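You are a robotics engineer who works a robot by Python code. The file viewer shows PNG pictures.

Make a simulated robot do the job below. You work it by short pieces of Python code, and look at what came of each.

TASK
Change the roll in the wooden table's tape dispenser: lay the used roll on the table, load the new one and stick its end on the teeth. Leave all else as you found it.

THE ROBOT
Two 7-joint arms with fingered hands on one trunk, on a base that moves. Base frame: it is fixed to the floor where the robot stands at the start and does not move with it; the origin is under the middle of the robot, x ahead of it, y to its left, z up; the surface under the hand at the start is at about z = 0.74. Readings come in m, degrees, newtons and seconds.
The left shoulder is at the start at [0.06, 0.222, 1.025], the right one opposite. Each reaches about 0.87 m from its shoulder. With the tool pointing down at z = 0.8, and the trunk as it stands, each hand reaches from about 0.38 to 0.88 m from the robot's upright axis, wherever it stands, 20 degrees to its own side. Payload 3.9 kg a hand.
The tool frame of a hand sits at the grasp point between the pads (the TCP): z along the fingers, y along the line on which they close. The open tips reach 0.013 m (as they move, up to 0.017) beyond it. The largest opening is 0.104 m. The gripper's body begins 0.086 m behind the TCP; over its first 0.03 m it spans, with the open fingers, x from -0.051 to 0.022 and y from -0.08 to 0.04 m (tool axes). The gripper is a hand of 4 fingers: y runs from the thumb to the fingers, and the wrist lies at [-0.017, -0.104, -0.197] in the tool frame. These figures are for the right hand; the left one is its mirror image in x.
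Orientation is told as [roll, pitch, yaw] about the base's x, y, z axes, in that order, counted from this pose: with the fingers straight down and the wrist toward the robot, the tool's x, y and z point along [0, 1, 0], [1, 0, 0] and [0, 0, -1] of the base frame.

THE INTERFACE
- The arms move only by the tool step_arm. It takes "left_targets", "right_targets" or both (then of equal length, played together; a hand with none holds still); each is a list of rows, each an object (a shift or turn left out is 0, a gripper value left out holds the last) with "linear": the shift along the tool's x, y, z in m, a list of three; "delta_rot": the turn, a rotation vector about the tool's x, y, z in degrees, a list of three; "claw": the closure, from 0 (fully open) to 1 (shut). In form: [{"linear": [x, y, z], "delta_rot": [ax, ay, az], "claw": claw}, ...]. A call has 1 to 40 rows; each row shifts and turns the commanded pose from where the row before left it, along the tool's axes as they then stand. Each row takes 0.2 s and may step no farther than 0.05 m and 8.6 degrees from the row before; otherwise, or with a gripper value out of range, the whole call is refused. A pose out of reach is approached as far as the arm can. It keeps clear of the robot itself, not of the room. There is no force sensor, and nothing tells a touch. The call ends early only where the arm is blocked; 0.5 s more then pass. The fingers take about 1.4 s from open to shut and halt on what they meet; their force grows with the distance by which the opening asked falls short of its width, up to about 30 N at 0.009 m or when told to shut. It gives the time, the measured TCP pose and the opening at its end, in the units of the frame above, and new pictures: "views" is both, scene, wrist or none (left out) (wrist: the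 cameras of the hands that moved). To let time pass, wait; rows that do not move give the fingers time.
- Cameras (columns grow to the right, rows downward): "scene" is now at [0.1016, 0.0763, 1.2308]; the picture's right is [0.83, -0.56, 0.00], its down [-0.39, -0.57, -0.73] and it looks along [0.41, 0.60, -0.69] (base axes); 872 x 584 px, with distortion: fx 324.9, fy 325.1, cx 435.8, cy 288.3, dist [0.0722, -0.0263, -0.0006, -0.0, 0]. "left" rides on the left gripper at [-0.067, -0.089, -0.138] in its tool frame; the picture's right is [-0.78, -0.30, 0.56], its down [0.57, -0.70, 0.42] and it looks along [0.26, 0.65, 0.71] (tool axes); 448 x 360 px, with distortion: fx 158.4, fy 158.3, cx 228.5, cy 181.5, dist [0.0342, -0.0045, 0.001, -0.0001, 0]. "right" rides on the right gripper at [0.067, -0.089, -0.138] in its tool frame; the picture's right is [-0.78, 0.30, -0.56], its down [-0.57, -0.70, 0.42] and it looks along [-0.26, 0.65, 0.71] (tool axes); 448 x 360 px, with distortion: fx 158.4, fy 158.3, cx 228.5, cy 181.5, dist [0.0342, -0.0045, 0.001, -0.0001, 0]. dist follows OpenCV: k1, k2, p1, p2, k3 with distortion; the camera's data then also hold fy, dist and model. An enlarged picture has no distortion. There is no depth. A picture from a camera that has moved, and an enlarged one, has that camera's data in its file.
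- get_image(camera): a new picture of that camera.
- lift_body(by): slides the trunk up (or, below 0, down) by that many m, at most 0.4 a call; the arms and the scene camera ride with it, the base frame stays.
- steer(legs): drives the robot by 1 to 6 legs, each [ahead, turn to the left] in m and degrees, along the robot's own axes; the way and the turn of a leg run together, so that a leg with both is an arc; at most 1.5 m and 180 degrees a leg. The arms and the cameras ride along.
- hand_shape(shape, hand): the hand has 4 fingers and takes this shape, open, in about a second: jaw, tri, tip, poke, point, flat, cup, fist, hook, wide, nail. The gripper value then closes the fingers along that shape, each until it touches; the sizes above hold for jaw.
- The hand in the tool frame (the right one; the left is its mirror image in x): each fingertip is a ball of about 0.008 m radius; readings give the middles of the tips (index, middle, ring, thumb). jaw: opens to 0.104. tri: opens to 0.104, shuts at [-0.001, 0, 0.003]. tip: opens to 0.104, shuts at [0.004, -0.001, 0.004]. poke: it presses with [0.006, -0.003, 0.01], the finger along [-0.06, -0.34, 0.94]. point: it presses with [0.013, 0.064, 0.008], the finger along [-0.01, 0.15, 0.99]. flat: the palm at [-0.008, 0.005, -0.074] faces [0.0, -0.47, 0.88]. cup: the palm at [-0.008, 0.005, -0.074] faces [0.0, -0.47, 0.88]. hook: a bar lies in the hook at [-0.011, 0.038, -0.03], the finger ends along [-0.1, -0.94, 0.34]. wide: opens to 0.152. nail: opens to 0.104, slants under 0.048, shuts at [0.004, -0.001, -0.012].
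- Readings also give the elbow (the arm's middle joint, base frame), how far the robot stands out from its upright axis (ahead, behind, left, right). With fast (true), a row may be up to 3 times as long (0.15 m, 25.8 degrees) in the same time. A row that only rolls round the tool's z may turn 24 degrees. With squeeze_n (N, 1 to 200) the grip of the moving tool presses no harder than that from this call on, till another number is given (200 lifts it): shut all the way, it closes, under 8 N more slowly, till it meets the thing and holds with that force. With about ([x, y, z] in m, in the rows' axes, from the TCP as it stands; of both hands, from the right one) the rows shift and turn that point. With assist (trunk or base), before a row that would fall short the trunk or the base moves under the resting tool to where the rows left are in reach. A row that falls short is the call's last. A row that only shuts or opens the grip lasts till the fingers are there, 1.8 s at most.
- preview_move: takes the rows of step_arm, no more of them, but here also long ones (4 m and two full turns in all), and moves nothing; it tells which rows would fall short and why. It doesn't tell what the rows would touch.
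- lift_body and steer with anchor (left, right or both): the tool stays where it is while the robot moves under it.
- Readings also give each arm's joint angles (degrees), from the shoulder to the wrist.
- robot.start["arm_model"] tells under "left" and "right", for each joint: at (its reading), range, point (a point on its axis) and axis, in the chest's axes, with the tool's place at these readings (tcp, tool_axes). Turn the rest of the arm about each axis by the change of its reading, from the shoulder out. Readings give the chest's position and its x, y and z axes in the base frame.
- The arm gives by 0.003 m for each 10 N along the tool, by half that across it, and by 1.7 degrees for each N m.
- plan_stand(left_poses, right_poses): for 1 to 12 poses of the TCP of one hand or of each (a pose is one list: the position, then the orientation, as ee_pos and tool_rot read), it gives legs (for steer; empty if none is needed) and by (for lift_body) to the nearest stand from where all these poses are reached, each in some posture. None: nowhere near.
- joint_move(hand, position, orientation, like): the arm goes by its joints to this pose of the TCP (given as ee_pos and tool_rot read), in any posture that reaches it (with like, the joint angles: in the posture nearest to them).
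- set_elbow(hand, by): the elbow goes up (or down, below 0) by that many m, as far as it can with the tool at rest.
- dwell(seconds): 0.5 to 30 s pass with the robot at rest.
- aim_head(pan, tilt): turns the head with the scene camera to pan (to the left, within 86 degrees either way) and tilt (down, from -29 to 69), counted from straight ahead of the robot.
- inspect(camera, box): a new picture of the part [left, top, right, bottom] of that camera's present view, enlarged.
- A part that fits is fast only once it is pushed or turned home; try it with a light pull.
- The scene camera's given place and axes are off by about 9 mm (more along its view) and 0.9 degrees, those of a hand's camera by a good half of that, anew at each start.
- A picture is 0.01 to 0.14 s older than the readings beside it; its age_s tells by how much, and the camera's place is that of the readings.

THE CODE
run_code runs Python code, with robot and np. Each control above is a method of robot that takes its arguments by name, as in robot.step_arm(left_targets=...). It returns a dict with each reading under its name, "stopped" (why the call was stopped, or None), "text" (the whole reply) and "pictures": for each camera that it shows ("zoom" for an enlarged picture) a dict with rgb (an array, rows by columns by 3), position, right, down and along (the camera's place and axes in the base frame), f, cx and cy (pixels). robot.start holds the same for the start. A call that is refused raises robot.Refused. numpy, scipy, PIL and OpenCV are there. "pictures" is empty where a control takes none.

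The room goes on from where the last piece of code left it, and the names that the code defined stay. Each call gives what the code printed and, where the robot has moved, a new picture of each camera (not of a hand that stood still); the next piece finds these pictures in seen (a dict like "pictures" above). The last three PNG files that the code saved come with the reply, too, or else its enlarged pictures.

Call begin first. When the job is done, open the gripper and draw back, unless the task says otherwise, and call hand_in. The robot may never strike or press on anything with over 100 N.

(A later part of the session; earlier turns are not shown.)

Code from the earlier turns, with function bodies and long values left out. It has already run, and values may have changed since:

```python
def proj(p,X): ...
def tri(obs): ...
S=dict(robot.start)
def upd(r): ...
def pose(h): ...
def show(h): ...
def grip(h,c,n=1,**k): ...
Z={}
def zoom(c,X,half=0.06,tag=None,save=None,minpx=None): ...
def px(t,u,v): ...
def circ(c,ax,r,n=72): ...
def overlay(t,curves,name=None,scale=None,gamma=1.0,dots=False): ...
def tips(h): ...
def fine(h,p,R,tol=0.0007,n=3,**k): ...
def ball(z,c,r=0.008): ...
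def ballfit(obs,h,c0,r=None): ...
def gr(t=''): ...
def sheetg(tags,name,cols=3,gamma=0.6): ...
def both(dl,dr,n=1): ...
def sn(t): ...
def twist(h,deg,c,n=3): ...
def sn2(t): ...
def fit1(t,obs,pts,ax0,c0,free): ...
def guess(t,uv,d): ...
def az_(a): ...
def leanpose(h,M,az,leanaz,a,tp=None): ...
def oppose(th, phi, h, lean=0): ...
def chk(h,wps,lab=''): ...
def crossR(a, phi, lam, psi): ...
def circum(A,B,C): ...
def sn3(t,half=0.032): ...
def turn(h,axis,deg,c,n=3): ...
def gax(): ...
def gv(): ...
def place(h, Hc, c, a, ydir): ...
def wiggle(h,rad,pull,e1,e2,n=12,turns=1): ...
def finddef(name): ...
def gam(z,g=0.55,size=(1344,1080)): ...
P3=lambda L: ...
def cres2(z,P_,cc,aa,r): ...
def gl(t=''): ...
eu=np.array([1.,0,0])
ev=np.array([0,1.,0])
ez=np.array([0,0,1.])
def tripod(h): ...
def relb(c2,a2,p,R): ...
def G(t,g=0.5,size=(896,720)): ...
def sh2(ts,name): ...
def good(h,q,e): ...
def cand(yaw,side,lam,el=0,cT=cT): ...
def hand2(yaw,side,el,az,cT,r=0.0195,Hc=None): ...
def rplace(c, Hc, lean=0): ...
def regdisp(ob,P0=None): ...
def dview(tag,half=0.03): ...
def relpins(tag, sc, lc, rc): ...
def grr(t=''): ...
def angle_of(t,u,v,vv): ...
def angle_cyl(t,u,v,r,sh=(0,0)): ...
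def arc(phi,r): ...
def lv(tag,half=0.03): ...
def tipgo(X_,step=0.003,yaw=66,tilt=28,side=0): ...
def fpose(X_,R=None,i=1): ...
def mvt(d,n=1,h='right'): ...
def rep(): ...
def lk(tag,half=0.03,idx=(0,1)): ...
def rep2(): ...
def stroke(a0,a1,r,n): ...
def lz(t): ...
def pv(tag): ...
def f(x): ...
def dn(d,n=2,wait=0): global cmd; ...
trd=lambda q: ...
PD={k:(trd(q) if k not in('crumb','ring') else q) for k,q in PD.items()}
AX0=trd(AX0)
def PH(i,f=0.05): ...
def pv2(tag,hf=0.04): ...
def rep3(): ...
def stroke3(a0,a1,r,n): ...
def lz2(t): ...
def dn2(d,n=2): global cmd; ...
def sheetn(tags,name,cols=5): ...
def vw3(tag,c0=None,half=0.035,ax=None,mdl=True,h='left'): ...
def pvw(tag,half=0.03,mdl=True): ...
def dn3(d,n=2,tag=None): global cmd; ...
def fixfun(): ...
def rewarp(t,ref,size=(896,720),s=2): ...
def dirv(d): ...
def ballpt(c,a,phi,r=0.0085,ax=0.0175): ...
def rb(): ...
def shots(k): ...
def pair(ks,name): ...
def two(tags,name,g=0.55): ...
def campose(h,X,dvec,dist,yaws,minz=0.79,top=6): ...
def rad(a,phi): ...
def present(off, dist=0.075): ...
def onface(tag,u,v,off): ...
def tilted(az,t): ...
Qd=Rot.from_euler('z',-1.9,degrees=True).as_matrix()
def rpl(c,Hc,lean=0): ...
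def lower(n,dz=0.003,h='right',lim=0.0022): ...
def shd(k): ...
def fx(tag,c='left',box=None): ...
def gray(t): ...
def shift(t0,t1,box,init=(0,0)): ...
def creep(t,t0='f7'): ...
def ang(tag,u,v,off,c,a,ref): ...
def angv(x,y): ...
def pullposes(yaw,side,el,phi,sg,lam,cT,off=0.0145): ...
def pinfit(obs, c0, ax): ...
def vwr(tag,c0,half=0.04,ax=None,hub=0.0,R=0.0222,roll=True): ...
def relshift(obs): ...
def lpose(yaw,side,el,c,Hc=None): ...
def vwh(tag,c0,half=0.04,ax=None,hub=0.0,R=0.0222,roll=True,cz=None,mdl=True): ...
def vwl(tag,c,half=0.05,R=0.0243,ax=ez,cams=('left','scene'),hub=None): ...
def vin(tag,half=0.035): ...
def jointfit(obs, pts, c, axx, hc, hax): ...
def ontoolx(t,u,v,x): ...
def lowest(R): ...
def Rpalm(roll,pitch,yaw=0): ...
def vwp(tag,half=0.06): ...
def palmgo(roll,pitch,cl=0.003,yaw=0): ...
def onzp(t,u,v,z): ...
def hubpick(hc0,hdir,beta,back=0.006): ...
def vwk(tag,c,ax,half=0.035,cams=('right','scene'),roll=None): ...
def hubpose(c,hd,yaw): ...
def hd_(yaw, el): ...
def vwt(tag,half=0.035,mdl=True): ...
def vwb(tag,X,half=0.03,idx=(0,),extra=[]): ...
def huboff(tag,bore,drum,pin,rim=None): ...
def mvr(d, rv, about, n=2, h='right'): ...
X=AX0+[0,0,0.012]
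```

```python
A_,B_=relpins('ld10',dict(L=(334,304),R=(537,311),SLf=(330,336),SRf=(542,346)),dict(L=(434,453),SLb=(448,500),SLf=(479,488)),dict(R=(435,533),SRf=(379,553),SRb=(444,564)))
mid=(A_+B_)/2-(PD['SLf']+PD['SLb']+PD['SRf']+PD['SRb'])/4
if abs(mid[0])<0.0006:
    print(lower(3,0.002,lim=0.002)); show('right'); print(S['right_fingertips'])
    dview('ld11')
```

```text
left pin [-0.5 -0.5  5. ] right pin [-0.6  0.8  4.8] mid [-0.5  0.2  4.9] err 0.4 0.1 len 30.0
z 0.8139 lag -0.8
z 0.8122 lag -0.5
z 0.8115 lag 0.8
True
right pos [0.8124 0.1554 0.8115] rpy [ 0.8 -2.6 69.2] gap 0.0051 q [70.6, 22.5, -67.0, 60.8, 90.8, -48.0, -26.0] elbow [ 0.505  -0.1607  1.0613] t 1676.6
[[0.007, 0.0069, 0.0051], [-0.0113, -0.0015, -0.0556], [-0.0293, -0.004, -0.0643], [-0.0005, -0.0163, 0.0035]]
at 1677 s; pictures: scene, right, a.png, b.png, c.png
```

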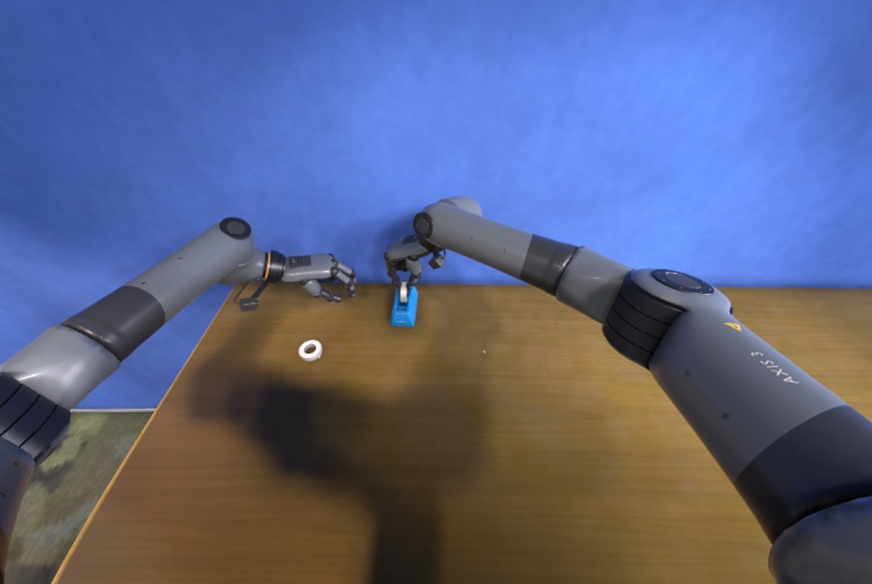

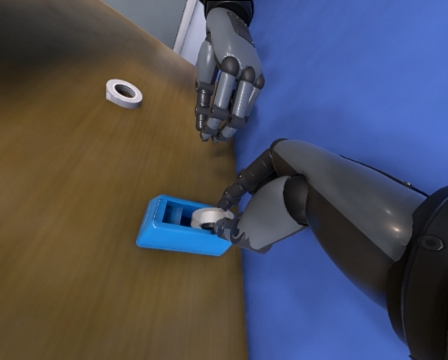

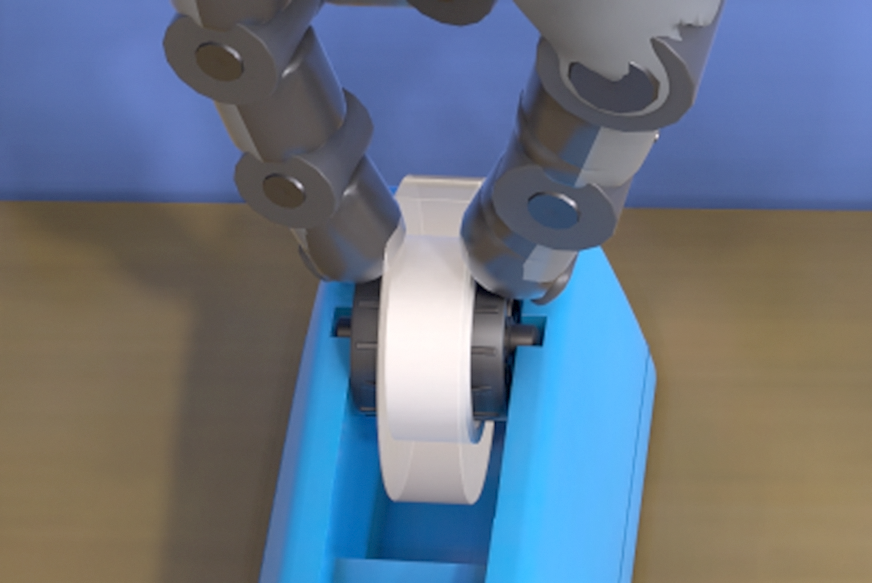

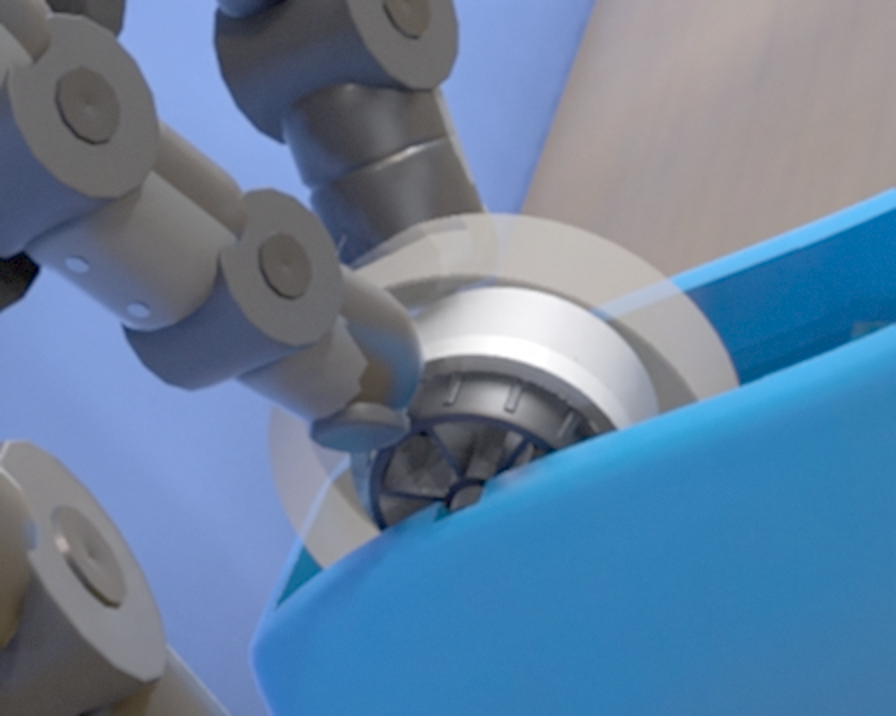

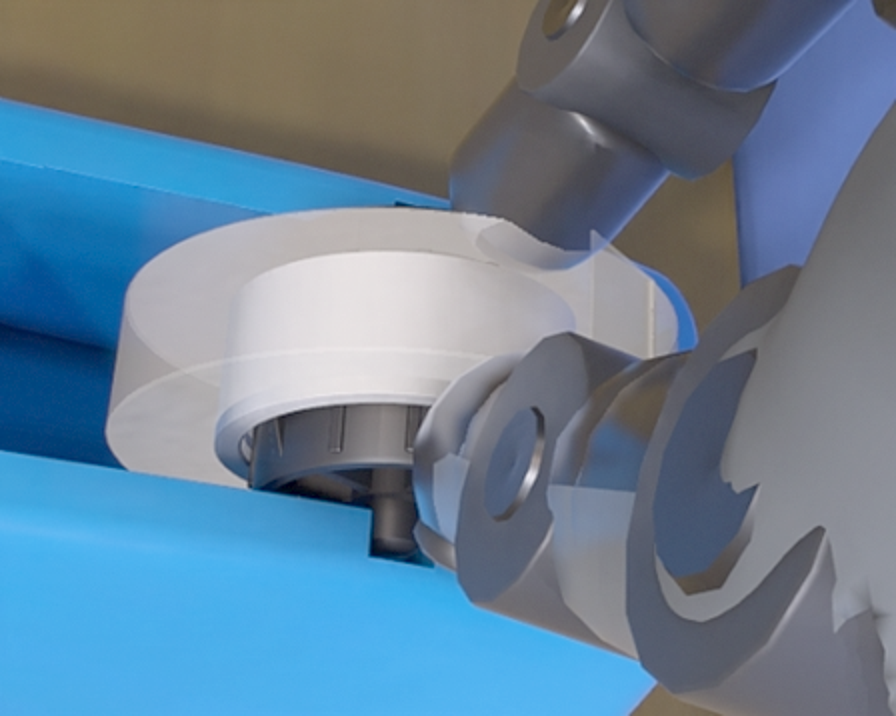

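```python
print(lower(3,0.003,lim=0.0022)); show('right'); print(S['right_fingertips'])
dview('ld12')
```

```text
z 0.8073 lag -1.2
z 0.8043 lag -1.2
z 0.8010 lag -1.5
True
right pos [0.8107 0.1532 0.801 ] rpy [ 0.7 -2.5 69.1] gap 0.008 q [70.0, 22.1, -67.2, 60.3, 90.5, -47.5, -26.4] elbow [ 0.5045 -0.1588  1.0545] t 1678.7
[[0.0076, 0.007, 0.0037], [-0.0113, -0.0015, -0.0556], [-0.0304, -0.0049, -0.0629], [-0.0007, -0.0159, 0.002]]
at 1679 s; pictures: scene, right, a.png, b.png, c.png
```

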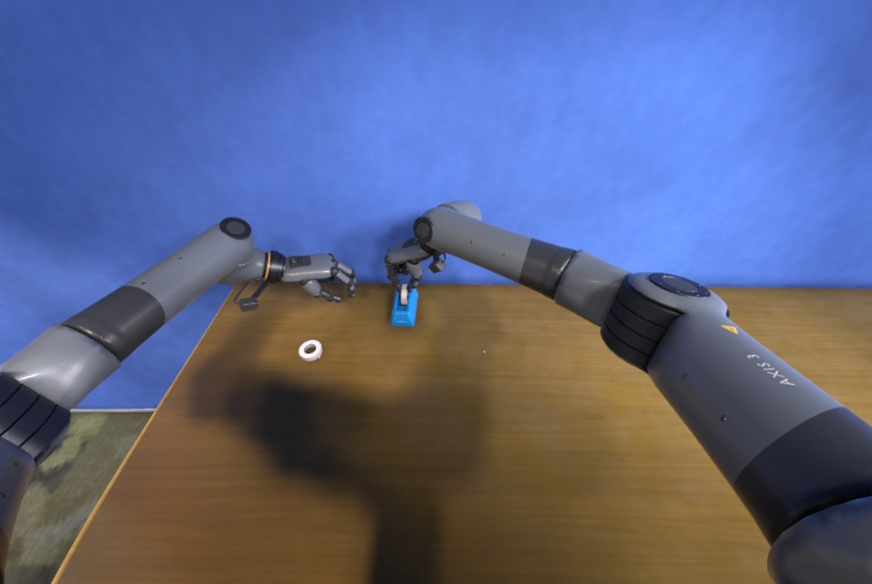

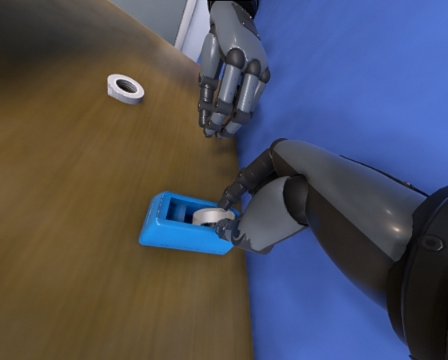

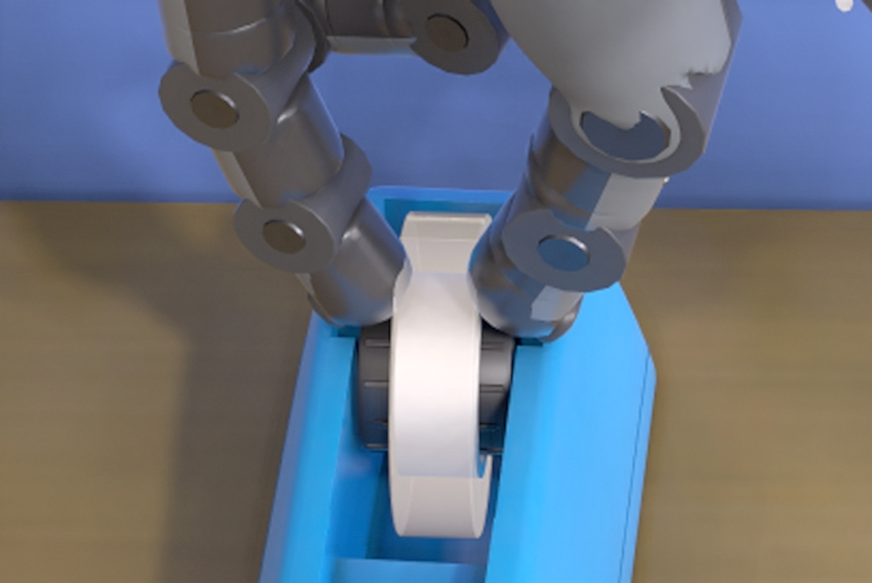

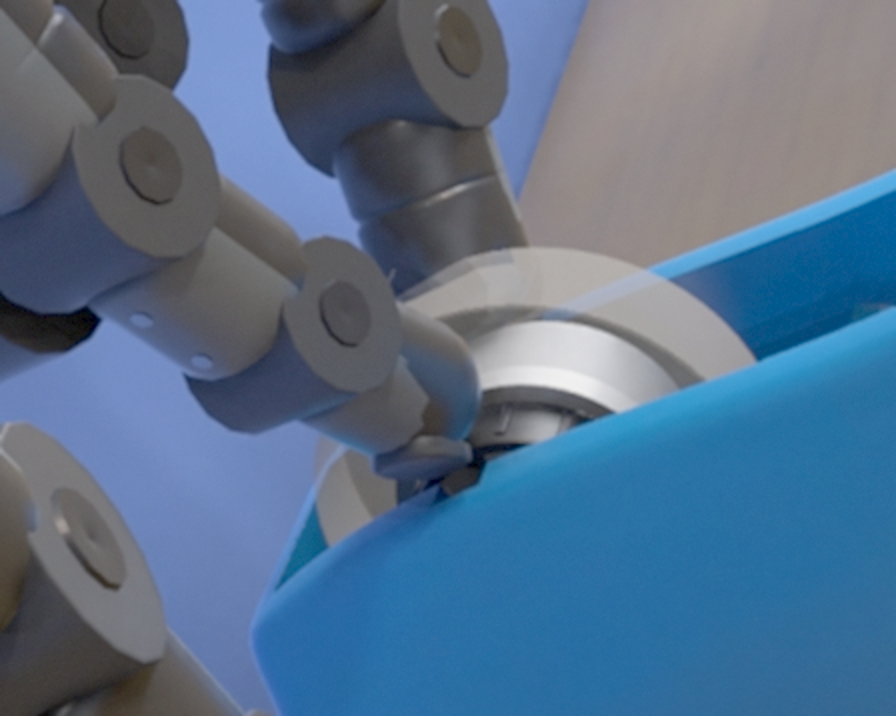

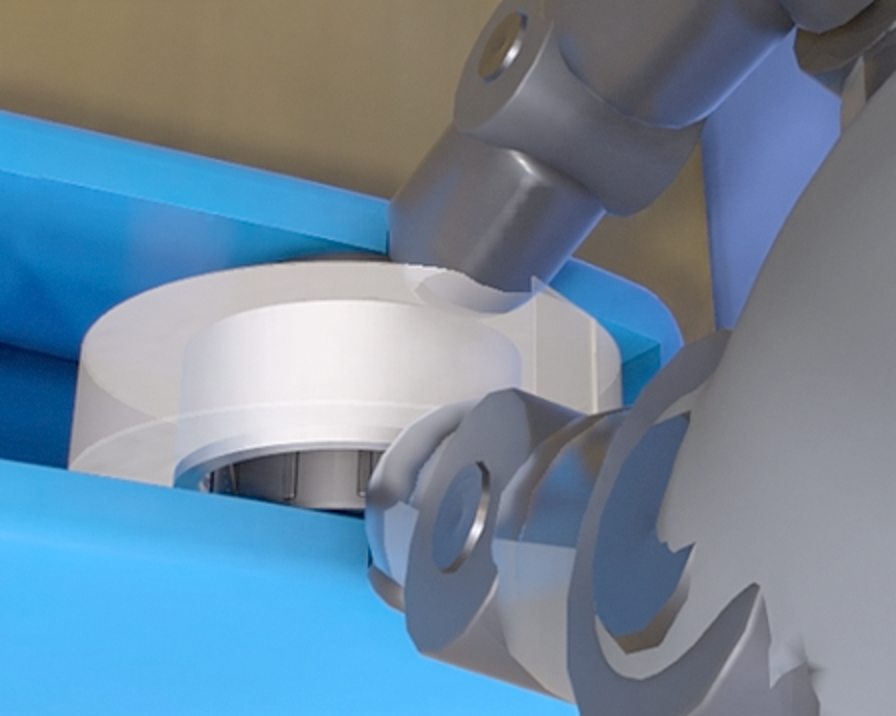

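```python
grip('right',0.80,1); upd(robot.dwell(seconds=0.7)); show('right'); print(S['right_fingertips'])
mvt([0,0,0.012],3); mvt([0,0,0.02],3); show('right')
dview('ld13')
```

```text
right pos [0.8109 0.1532 0.8008] rpy [ 0.8 -2.6 69. ] gap 0.0216 q [70.0, 22.0, -67.2, 60.1, 90.6, -47.5, -26.5] elbow [ 0.5076 -0.1624  1.0551] t 1680.9
[[0.0072, 0.0168, 0.0039], [-0.0109, -0.0035, -0.046], [-0.0292, -0.0072, -0.0538], [-0.0002, -0.0189, 0.0041]]
right pos [0.8124 0.1526 0.834 ] rpy [ 0.9 -2.6 69.1] gap 0.0216 q [72.4, 25.0, -67.3, 64.1, 91.5, -49.1, -23.5] elbow [ 0.5071 -0.1712  1.0728] t 1682.9
at 1683 s; pictures: scene, right, a.png, b.png, c.png
```

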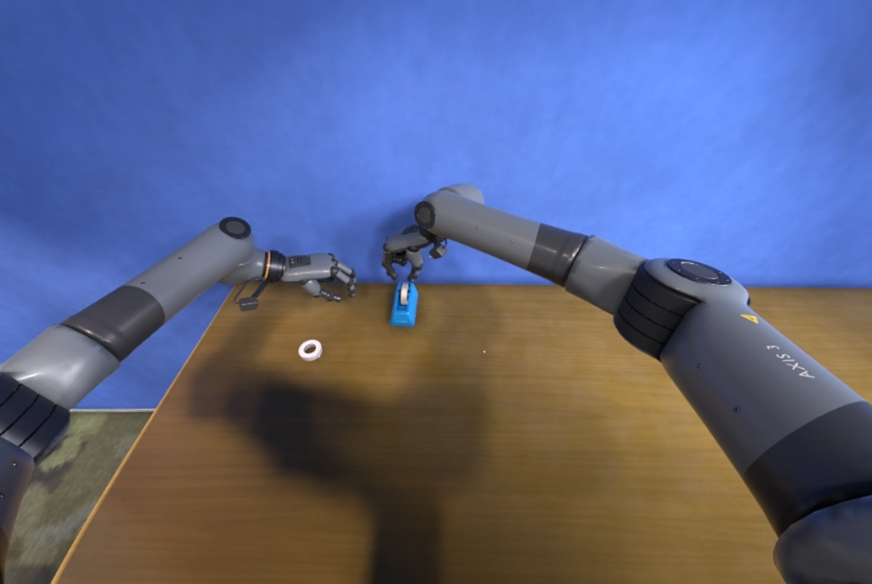

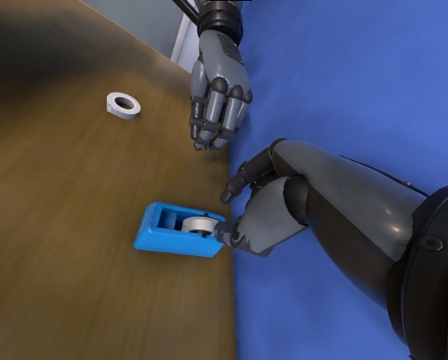

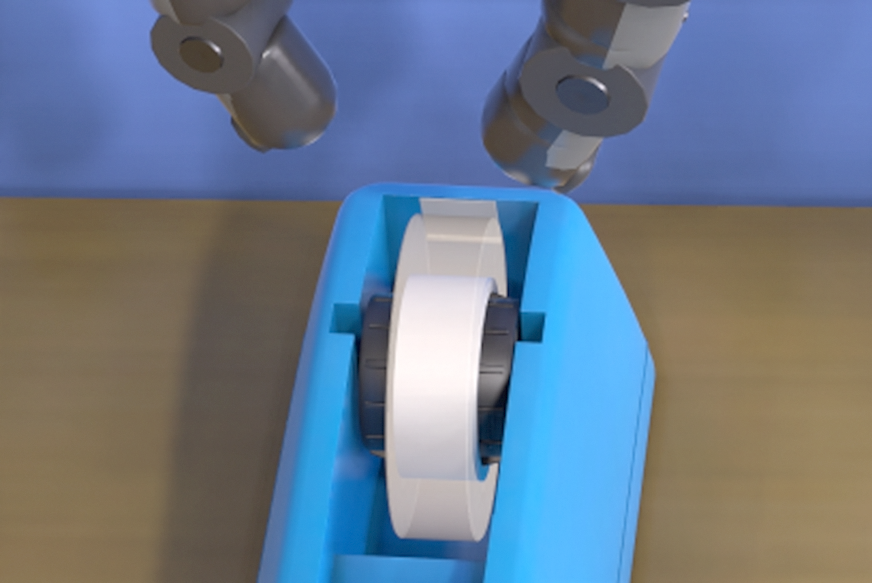

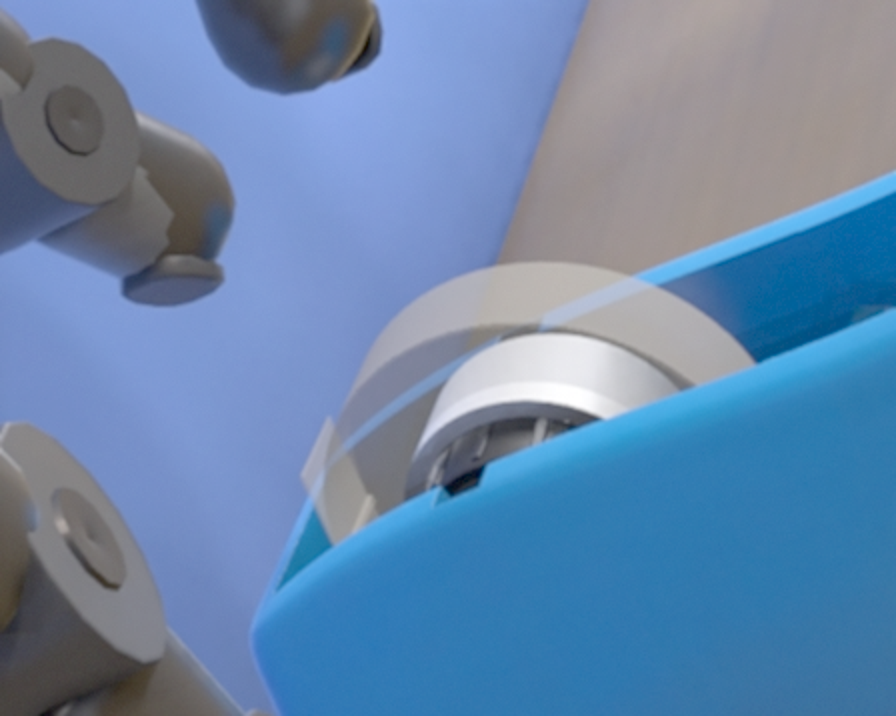

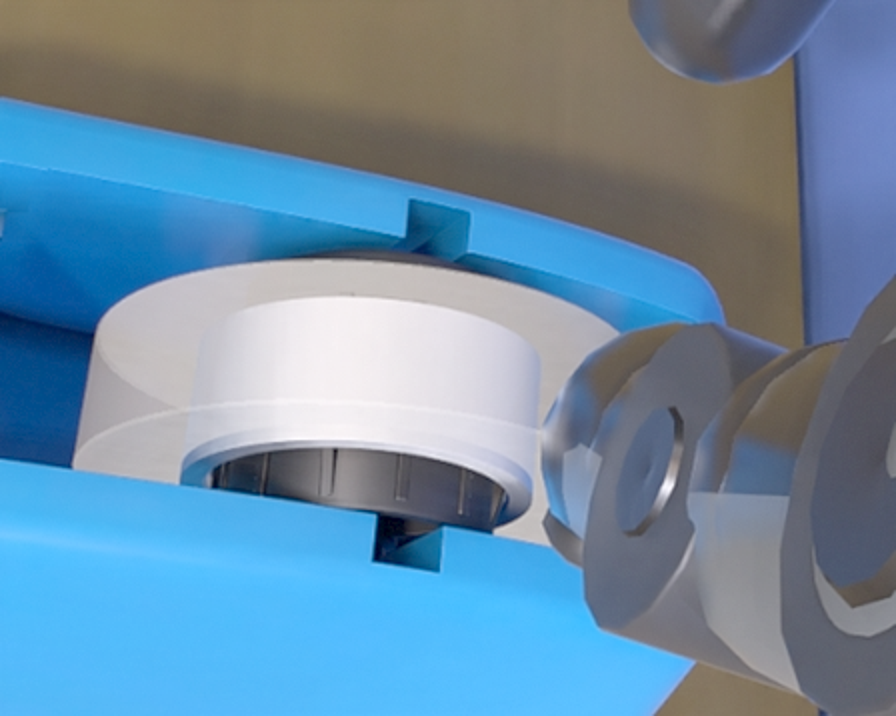

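```python
mvt([0.0,0.0,0.012],2); mvt([0.008,-0.01,0.0],2); show('right')
X=AX0+[0.021,0,0.014]
zoom('scene',X,0.016,'tb1s',minpx=9); zoom('left',X,0.018,'tb1l',minpx=12); zoom('right',X,0.018,'tb1r',minpx=12)
overlay('tb1s',[],'a.png',gamma=0.7); overlay('tb1l',[],'b.png',gamma=0.7); overlay('tb1r',[],'c.png',gamma=0.7)
```

```text
right pos [0.8208 0.1431 0.8457] rpy [ 0.9 -2.6 69.1] gap 0.0216 q [73.1, 25.2, -65.8, 62.5, 92.8, -51.0, -25.6] elbow [ 0.5122 -0.1709  1.0743] t 1684.5
at 1684 s; pictures: scene, right, a.png, b.png, c.png
```

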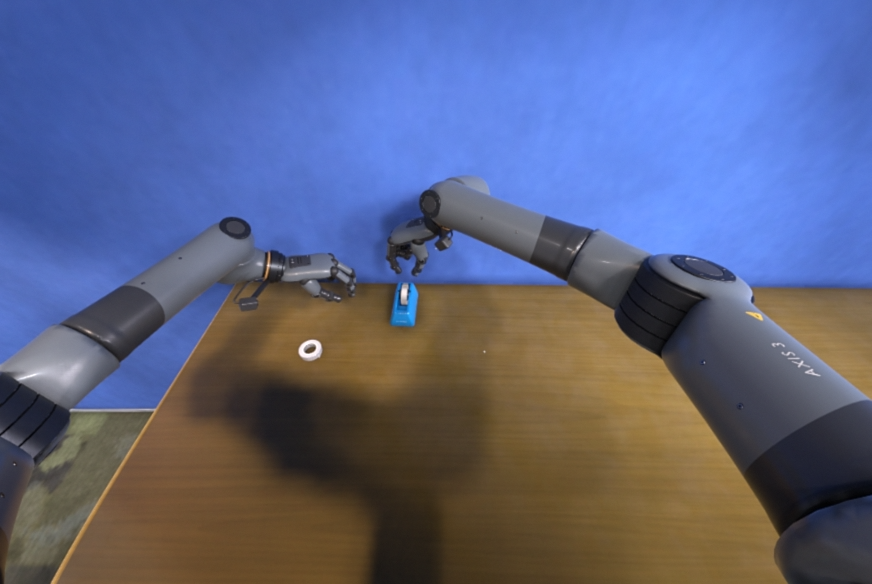

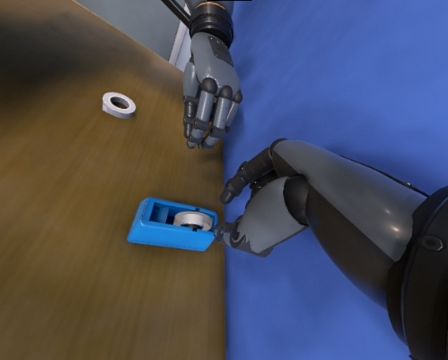

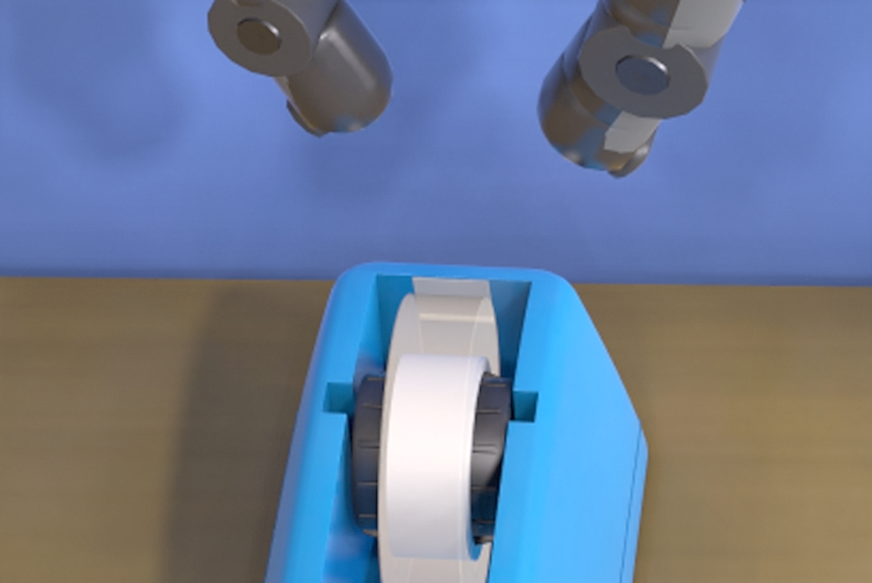

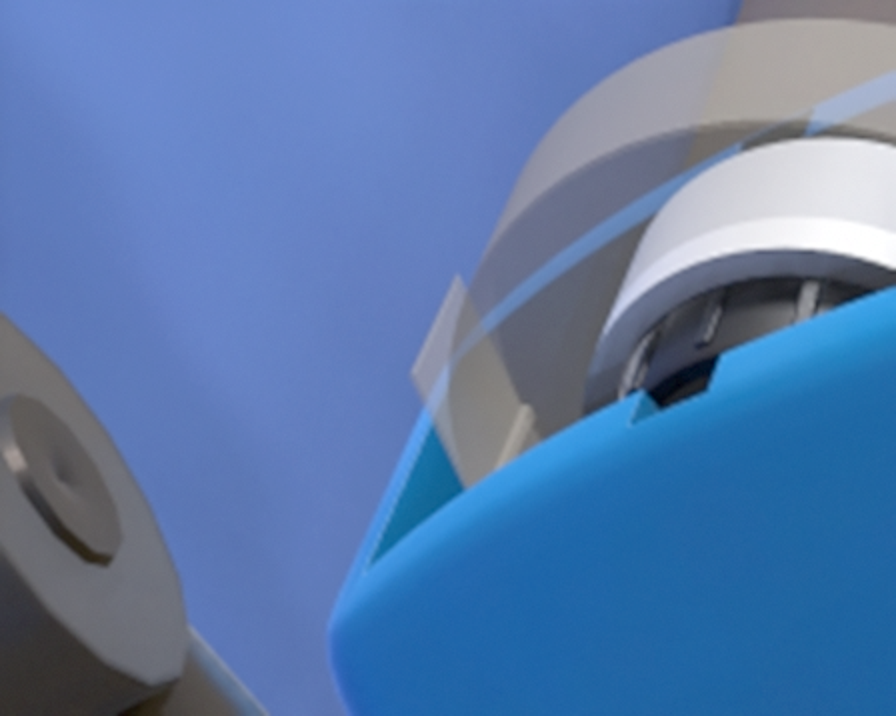

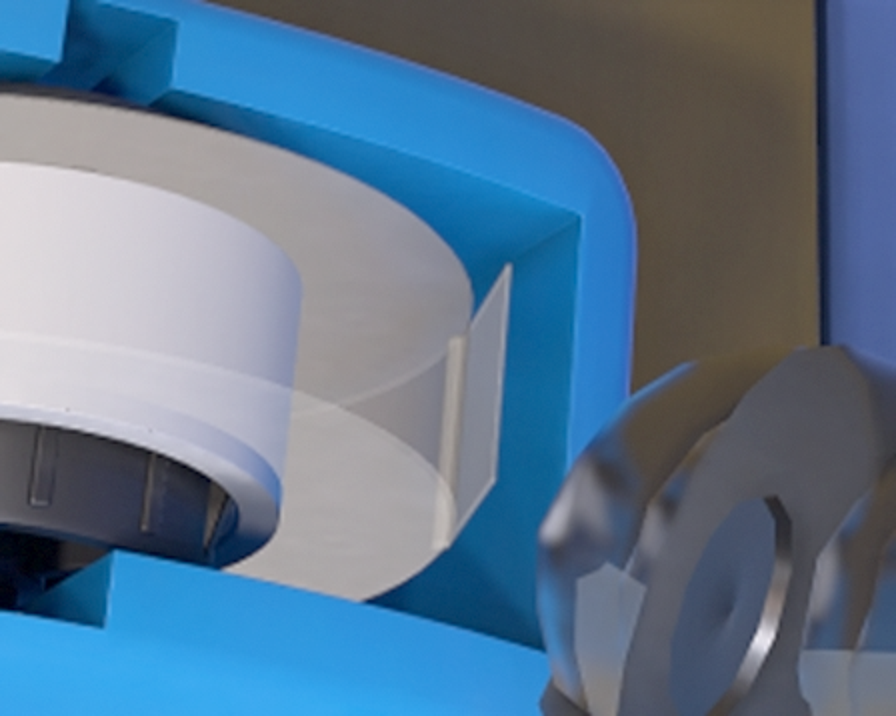

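```python
def offs(t,dct):
    e=[np.array(px(t,*uv)[1:])-proj(Z[t],PD[k])[0] for k,uv in dct.items()]; print(t,np.round(e,1).tolist()); return np.mean(e,0)
def tri2(obs,O):
    o=[]
    for t,u,v in obs:
        z,uu,vv=px(t,u,v); o.append((z,uu-O[t][0],vv-O[t][1]))
    X,er=tri(o); return X,np.round(np.array(er)*1e3,1)
O={'tb1s':offs('tb1s',dict(SLb=(328,382),SLf=(323,411),SRb=(537,393),SRf=(535,422))),
   'tb1l':offs('tb1l',dict(SLb=(661,409),SLf=(708,391))),
   'tb1r':offs('tb1r',dict(SLb=(178,18),SRb=(106,628),A=(580,214)))}
for nm,ob in dict(tipL=[('tb1r',511,264),('tb1l',412,375),('tb1s',411,277)],tipR=[('tb1r',495,479),('tb1l',458,275),('tb1s',488,280)],rootL=[('tb1r',458,337),('tb1s',418,315)],rootR=[('tb1r',441,547),('tb1l',528,408),('tb1s',490,319)]).items():
    X,er=tri2(ob,O); d=(X-AX0)*1e3; print(nm,d.round(1),'r',np.hypot(d[0],d[2]).round(1),'ang behind top',np.degrees(np.arctan2(d[0],d[2])).round(1),er)
```

```text
tb1s [[-5.1, -4.5], [-5.3, -4.5], [-6.5, -1.9], [-4.5, -2.4]]
tb1l [[11.1, -3.5], [-3.2, 4.5]]
tb1r [[12.3, -8.7], [11.8, -8.2], [10.9, -6.5]]
tipL [21.1  4.1 16.9] r 27.0 ang behind top 51.2 [0.4 0.6 0.2]
tipR [20.6 -7.3 17. ] r 26.7 ang behind top 50.5 [0.4 0.6 0.3]
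rootL [23.6  3.7  5.9] r 24.3 ang behind top 76.0 [0.1 0.1]
rootR [23.2 -7.4  6.1] r 24.0 ang behind top 75.2 [0.4 0.6 0.4]
at 1684 s; pictures: none, as the robot has not moved
```

```python
du=Qd@eu; dv=Qd@ev
RC=AX0-0.001*dv   # roll's mid-plane
def onroll(deg,r,side=0.0): return RC+r*(np.sin(np.radians(deg))*du+np.cos(np.radians(deg))*ez)+side*dv
p,R=pose('right'); tI=np.array(S['right_fingertips'][0]); print(tI)
Rk=R.copy()
def ipose(Xb): return Xb-Rk@tI
fine('right',ipose(onroll(18,0.045,0.001)),Rk,step=0.006)
fine('right',ipose(onroll(18,0.0345,0.001)),Rk,step=0.003)
def vtab(tag,X=None,half=0.025,idx=(0,3),ov=True):
    X=onroll(0,0.026) if X is None else X
    for cn,nm in (('right','a.png'),('left','b.png'),('scene','c.png')):
        z=zoom(cn,X,half,tag+cn[0],minpx=13); tp=tips('right')
        overlay(z,([(ball(z,tp[i]),(255,0,255)) for i in idx]+[(circ(RC+s*0.006*dv,dv,0.0243),(255,0,0)) for s in (-1,1)]) if ov else [],nm,gamma=0.65)
vtab('st0')
```

```text
[0.0072 0.0168 0.0039]
right pos [0.8221 0.1334 0.8212] rpy [ 0.9 -2.6 69.1] gap 0.0216 q [70.9, 24.6, -65.6, 60.6, 92.7, -49.9, -28.4] elbow [ 0.507  -0.1717  1.0649] t 1686.5
right pos [0.8192 0.1328 0.8122] rpy [ 0.8 -2.5 69.1] gap 0.0217 q [70.0, 24.7, -65.8, 61.2, 92.0, -49.3, -28.3] elbow [ 0.5056 -0.1706  1.0618] t 1688.9
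at 1689 s; pictures: scene, right, a.png, b.png, c.png
```

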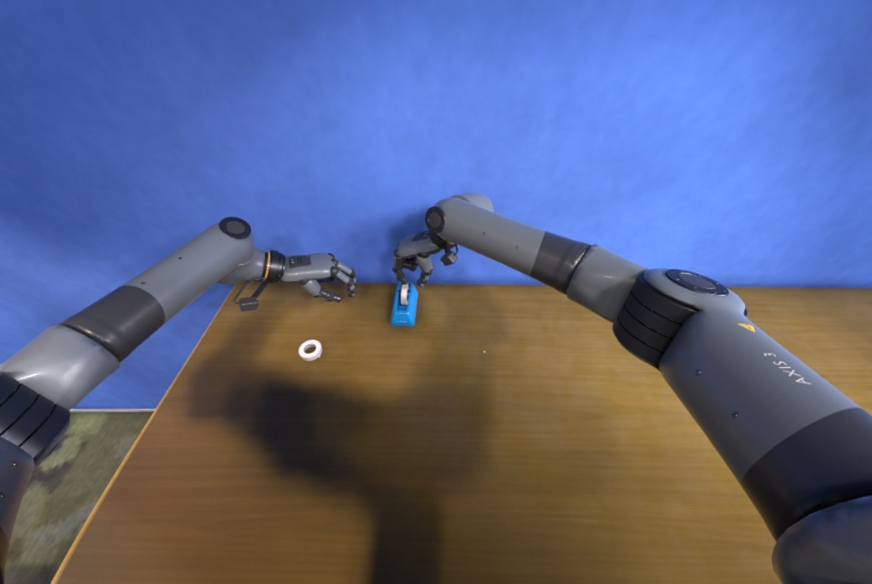

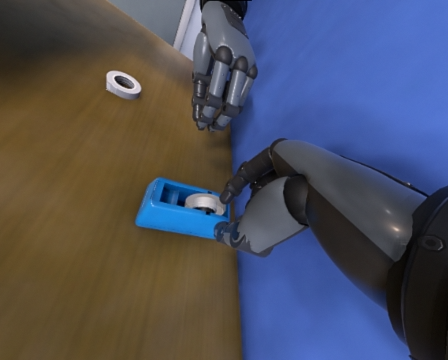

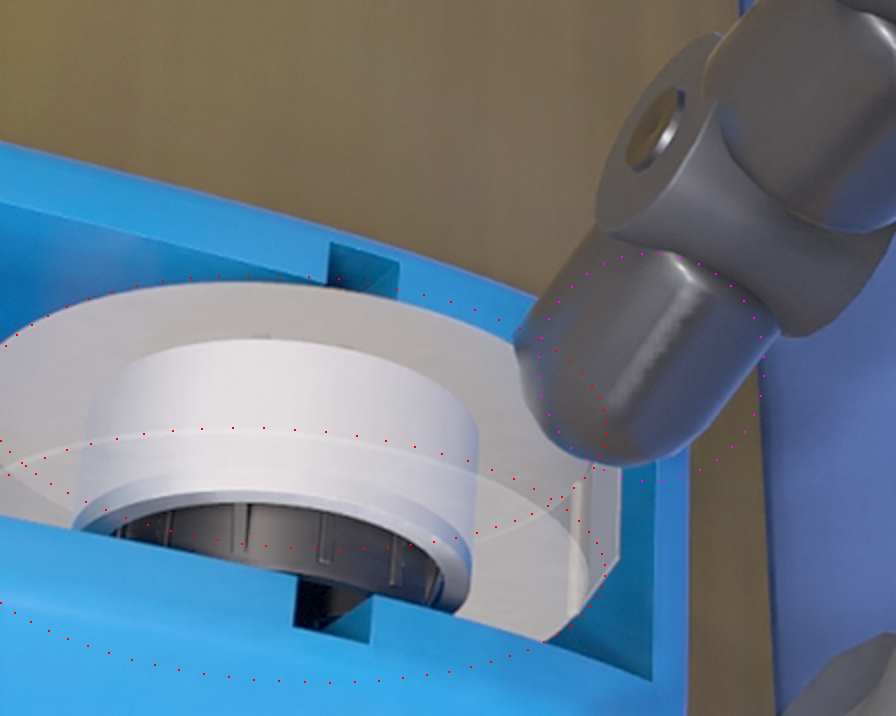

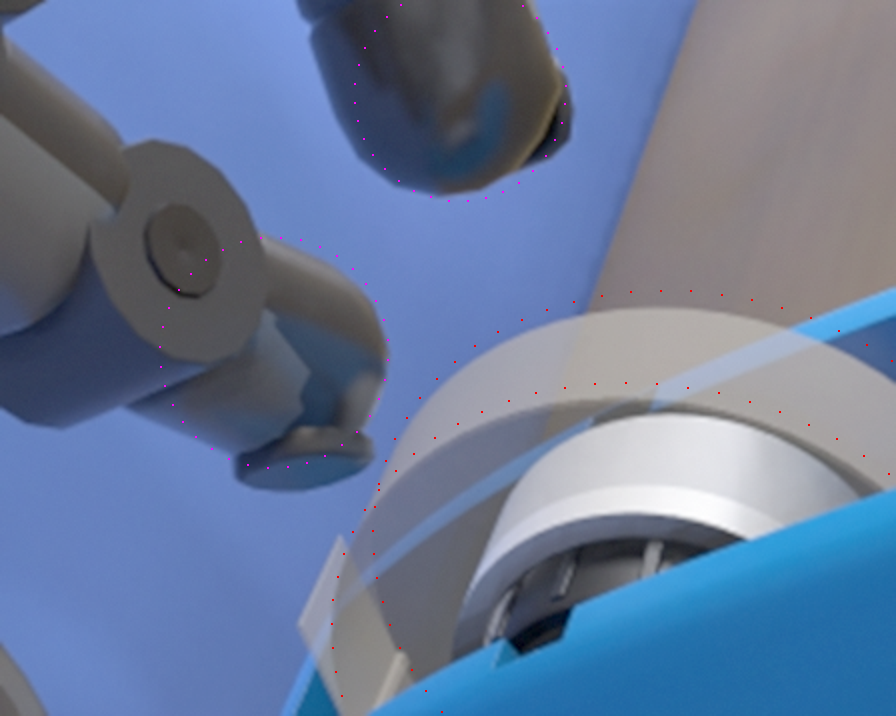

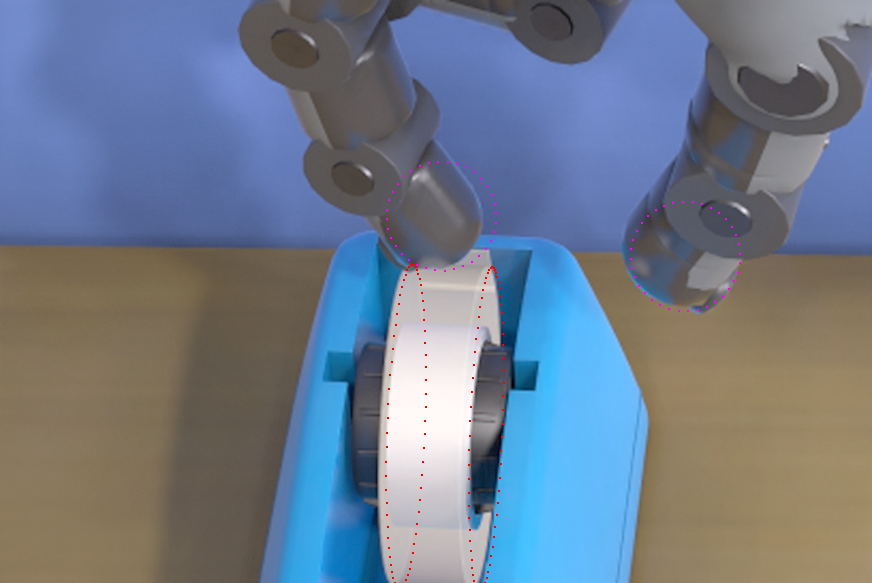

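```python
mvt(-0.0035*(np.sin(np.radians(18))*du+np.cos(np.radians(18))*ez),3); show('right'); print(S['right_fingertips'][0])
vtab('st1')
```

```text
right pos [0.8189 0.1327 0.8111] rpy [ 0.7 -2.7 69. ] gap 0.022 q [70.6, 25.1, -67.3, 61.4, 93.4, -48.2, -28.3] elbow [ 0.5097 -0.1723  1.0611] t 1689.8
[0.0072, 0.0168, 0.0039]
at 1690 s; pictures: scene, a.png, b.png, c.png
```

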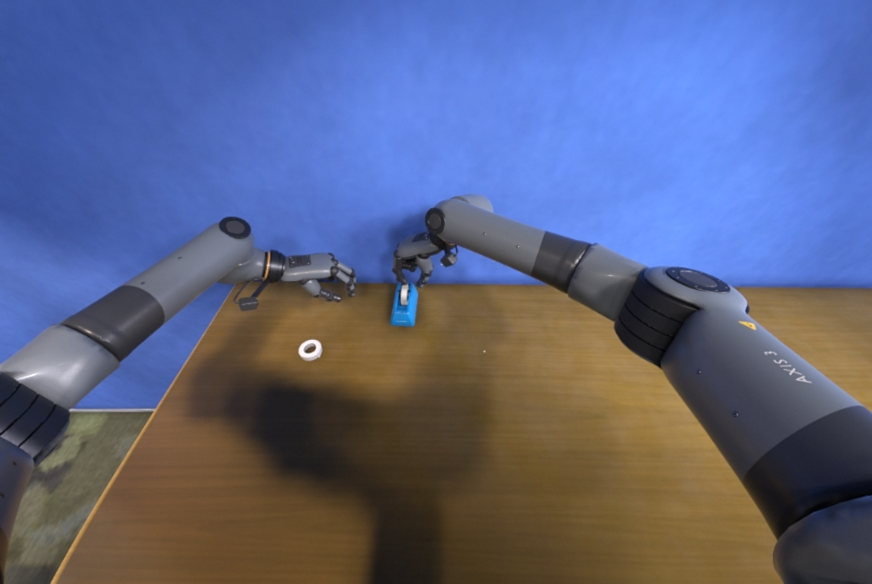

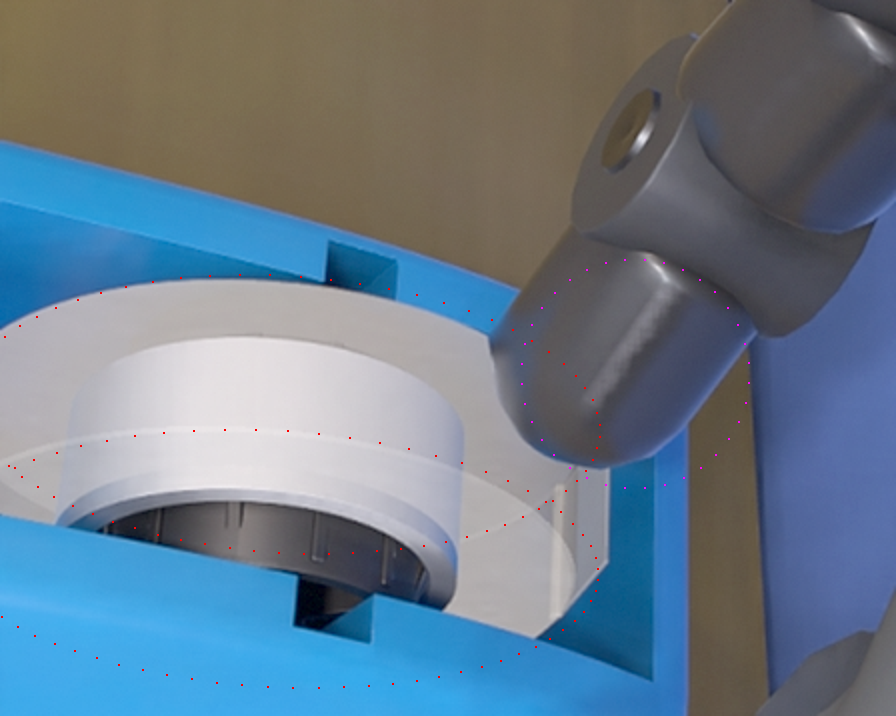

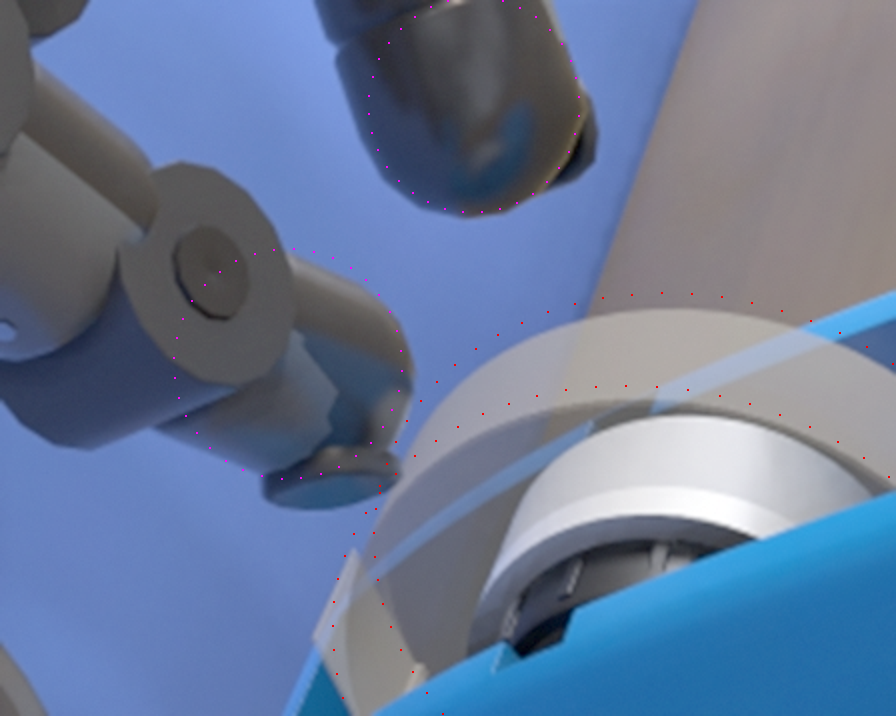

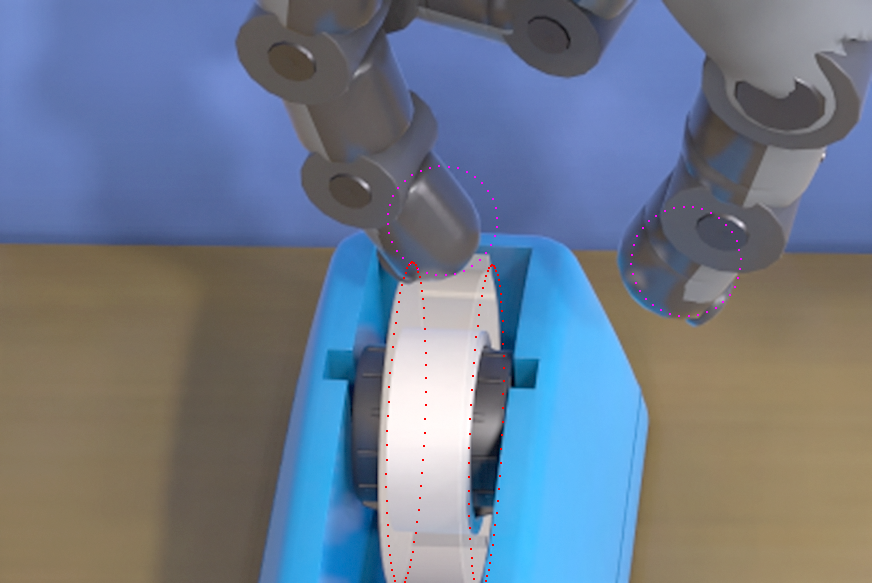

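```python
def mvseq(ds,h='right',**k):
    p,R=pose(h); return upd(robot.step_arm(**{h+'_targets':[{'linear':list(map(float,R.T@np.array(d)))} for d in ds]},**k))
P_=[onroll(18,0.0330),onroll(18,0.0325)]+[onroll(t,0.0325) for t in np.linspace(18,-15,10)[1:]]
mvseq(np.diff(P_,axis=0)); show('right'); print(S['right_fingertips'][0])
vtab('st2')
```

```text
right pos [0.7988 0.1341 0.8099] rpy [ 0.8 -2.9 69.2] gap 0.0194 q [69.0, 29.0, -68.7, 69.9, 90.3, -46.6, -22.6] elbow [ 0.507  -0.1962  1.0611] t 1692.3
[0.0076, 0.0181, 0.0049]
at 1692 s; pictures: scene, right, a.png, b.png, c.png
```

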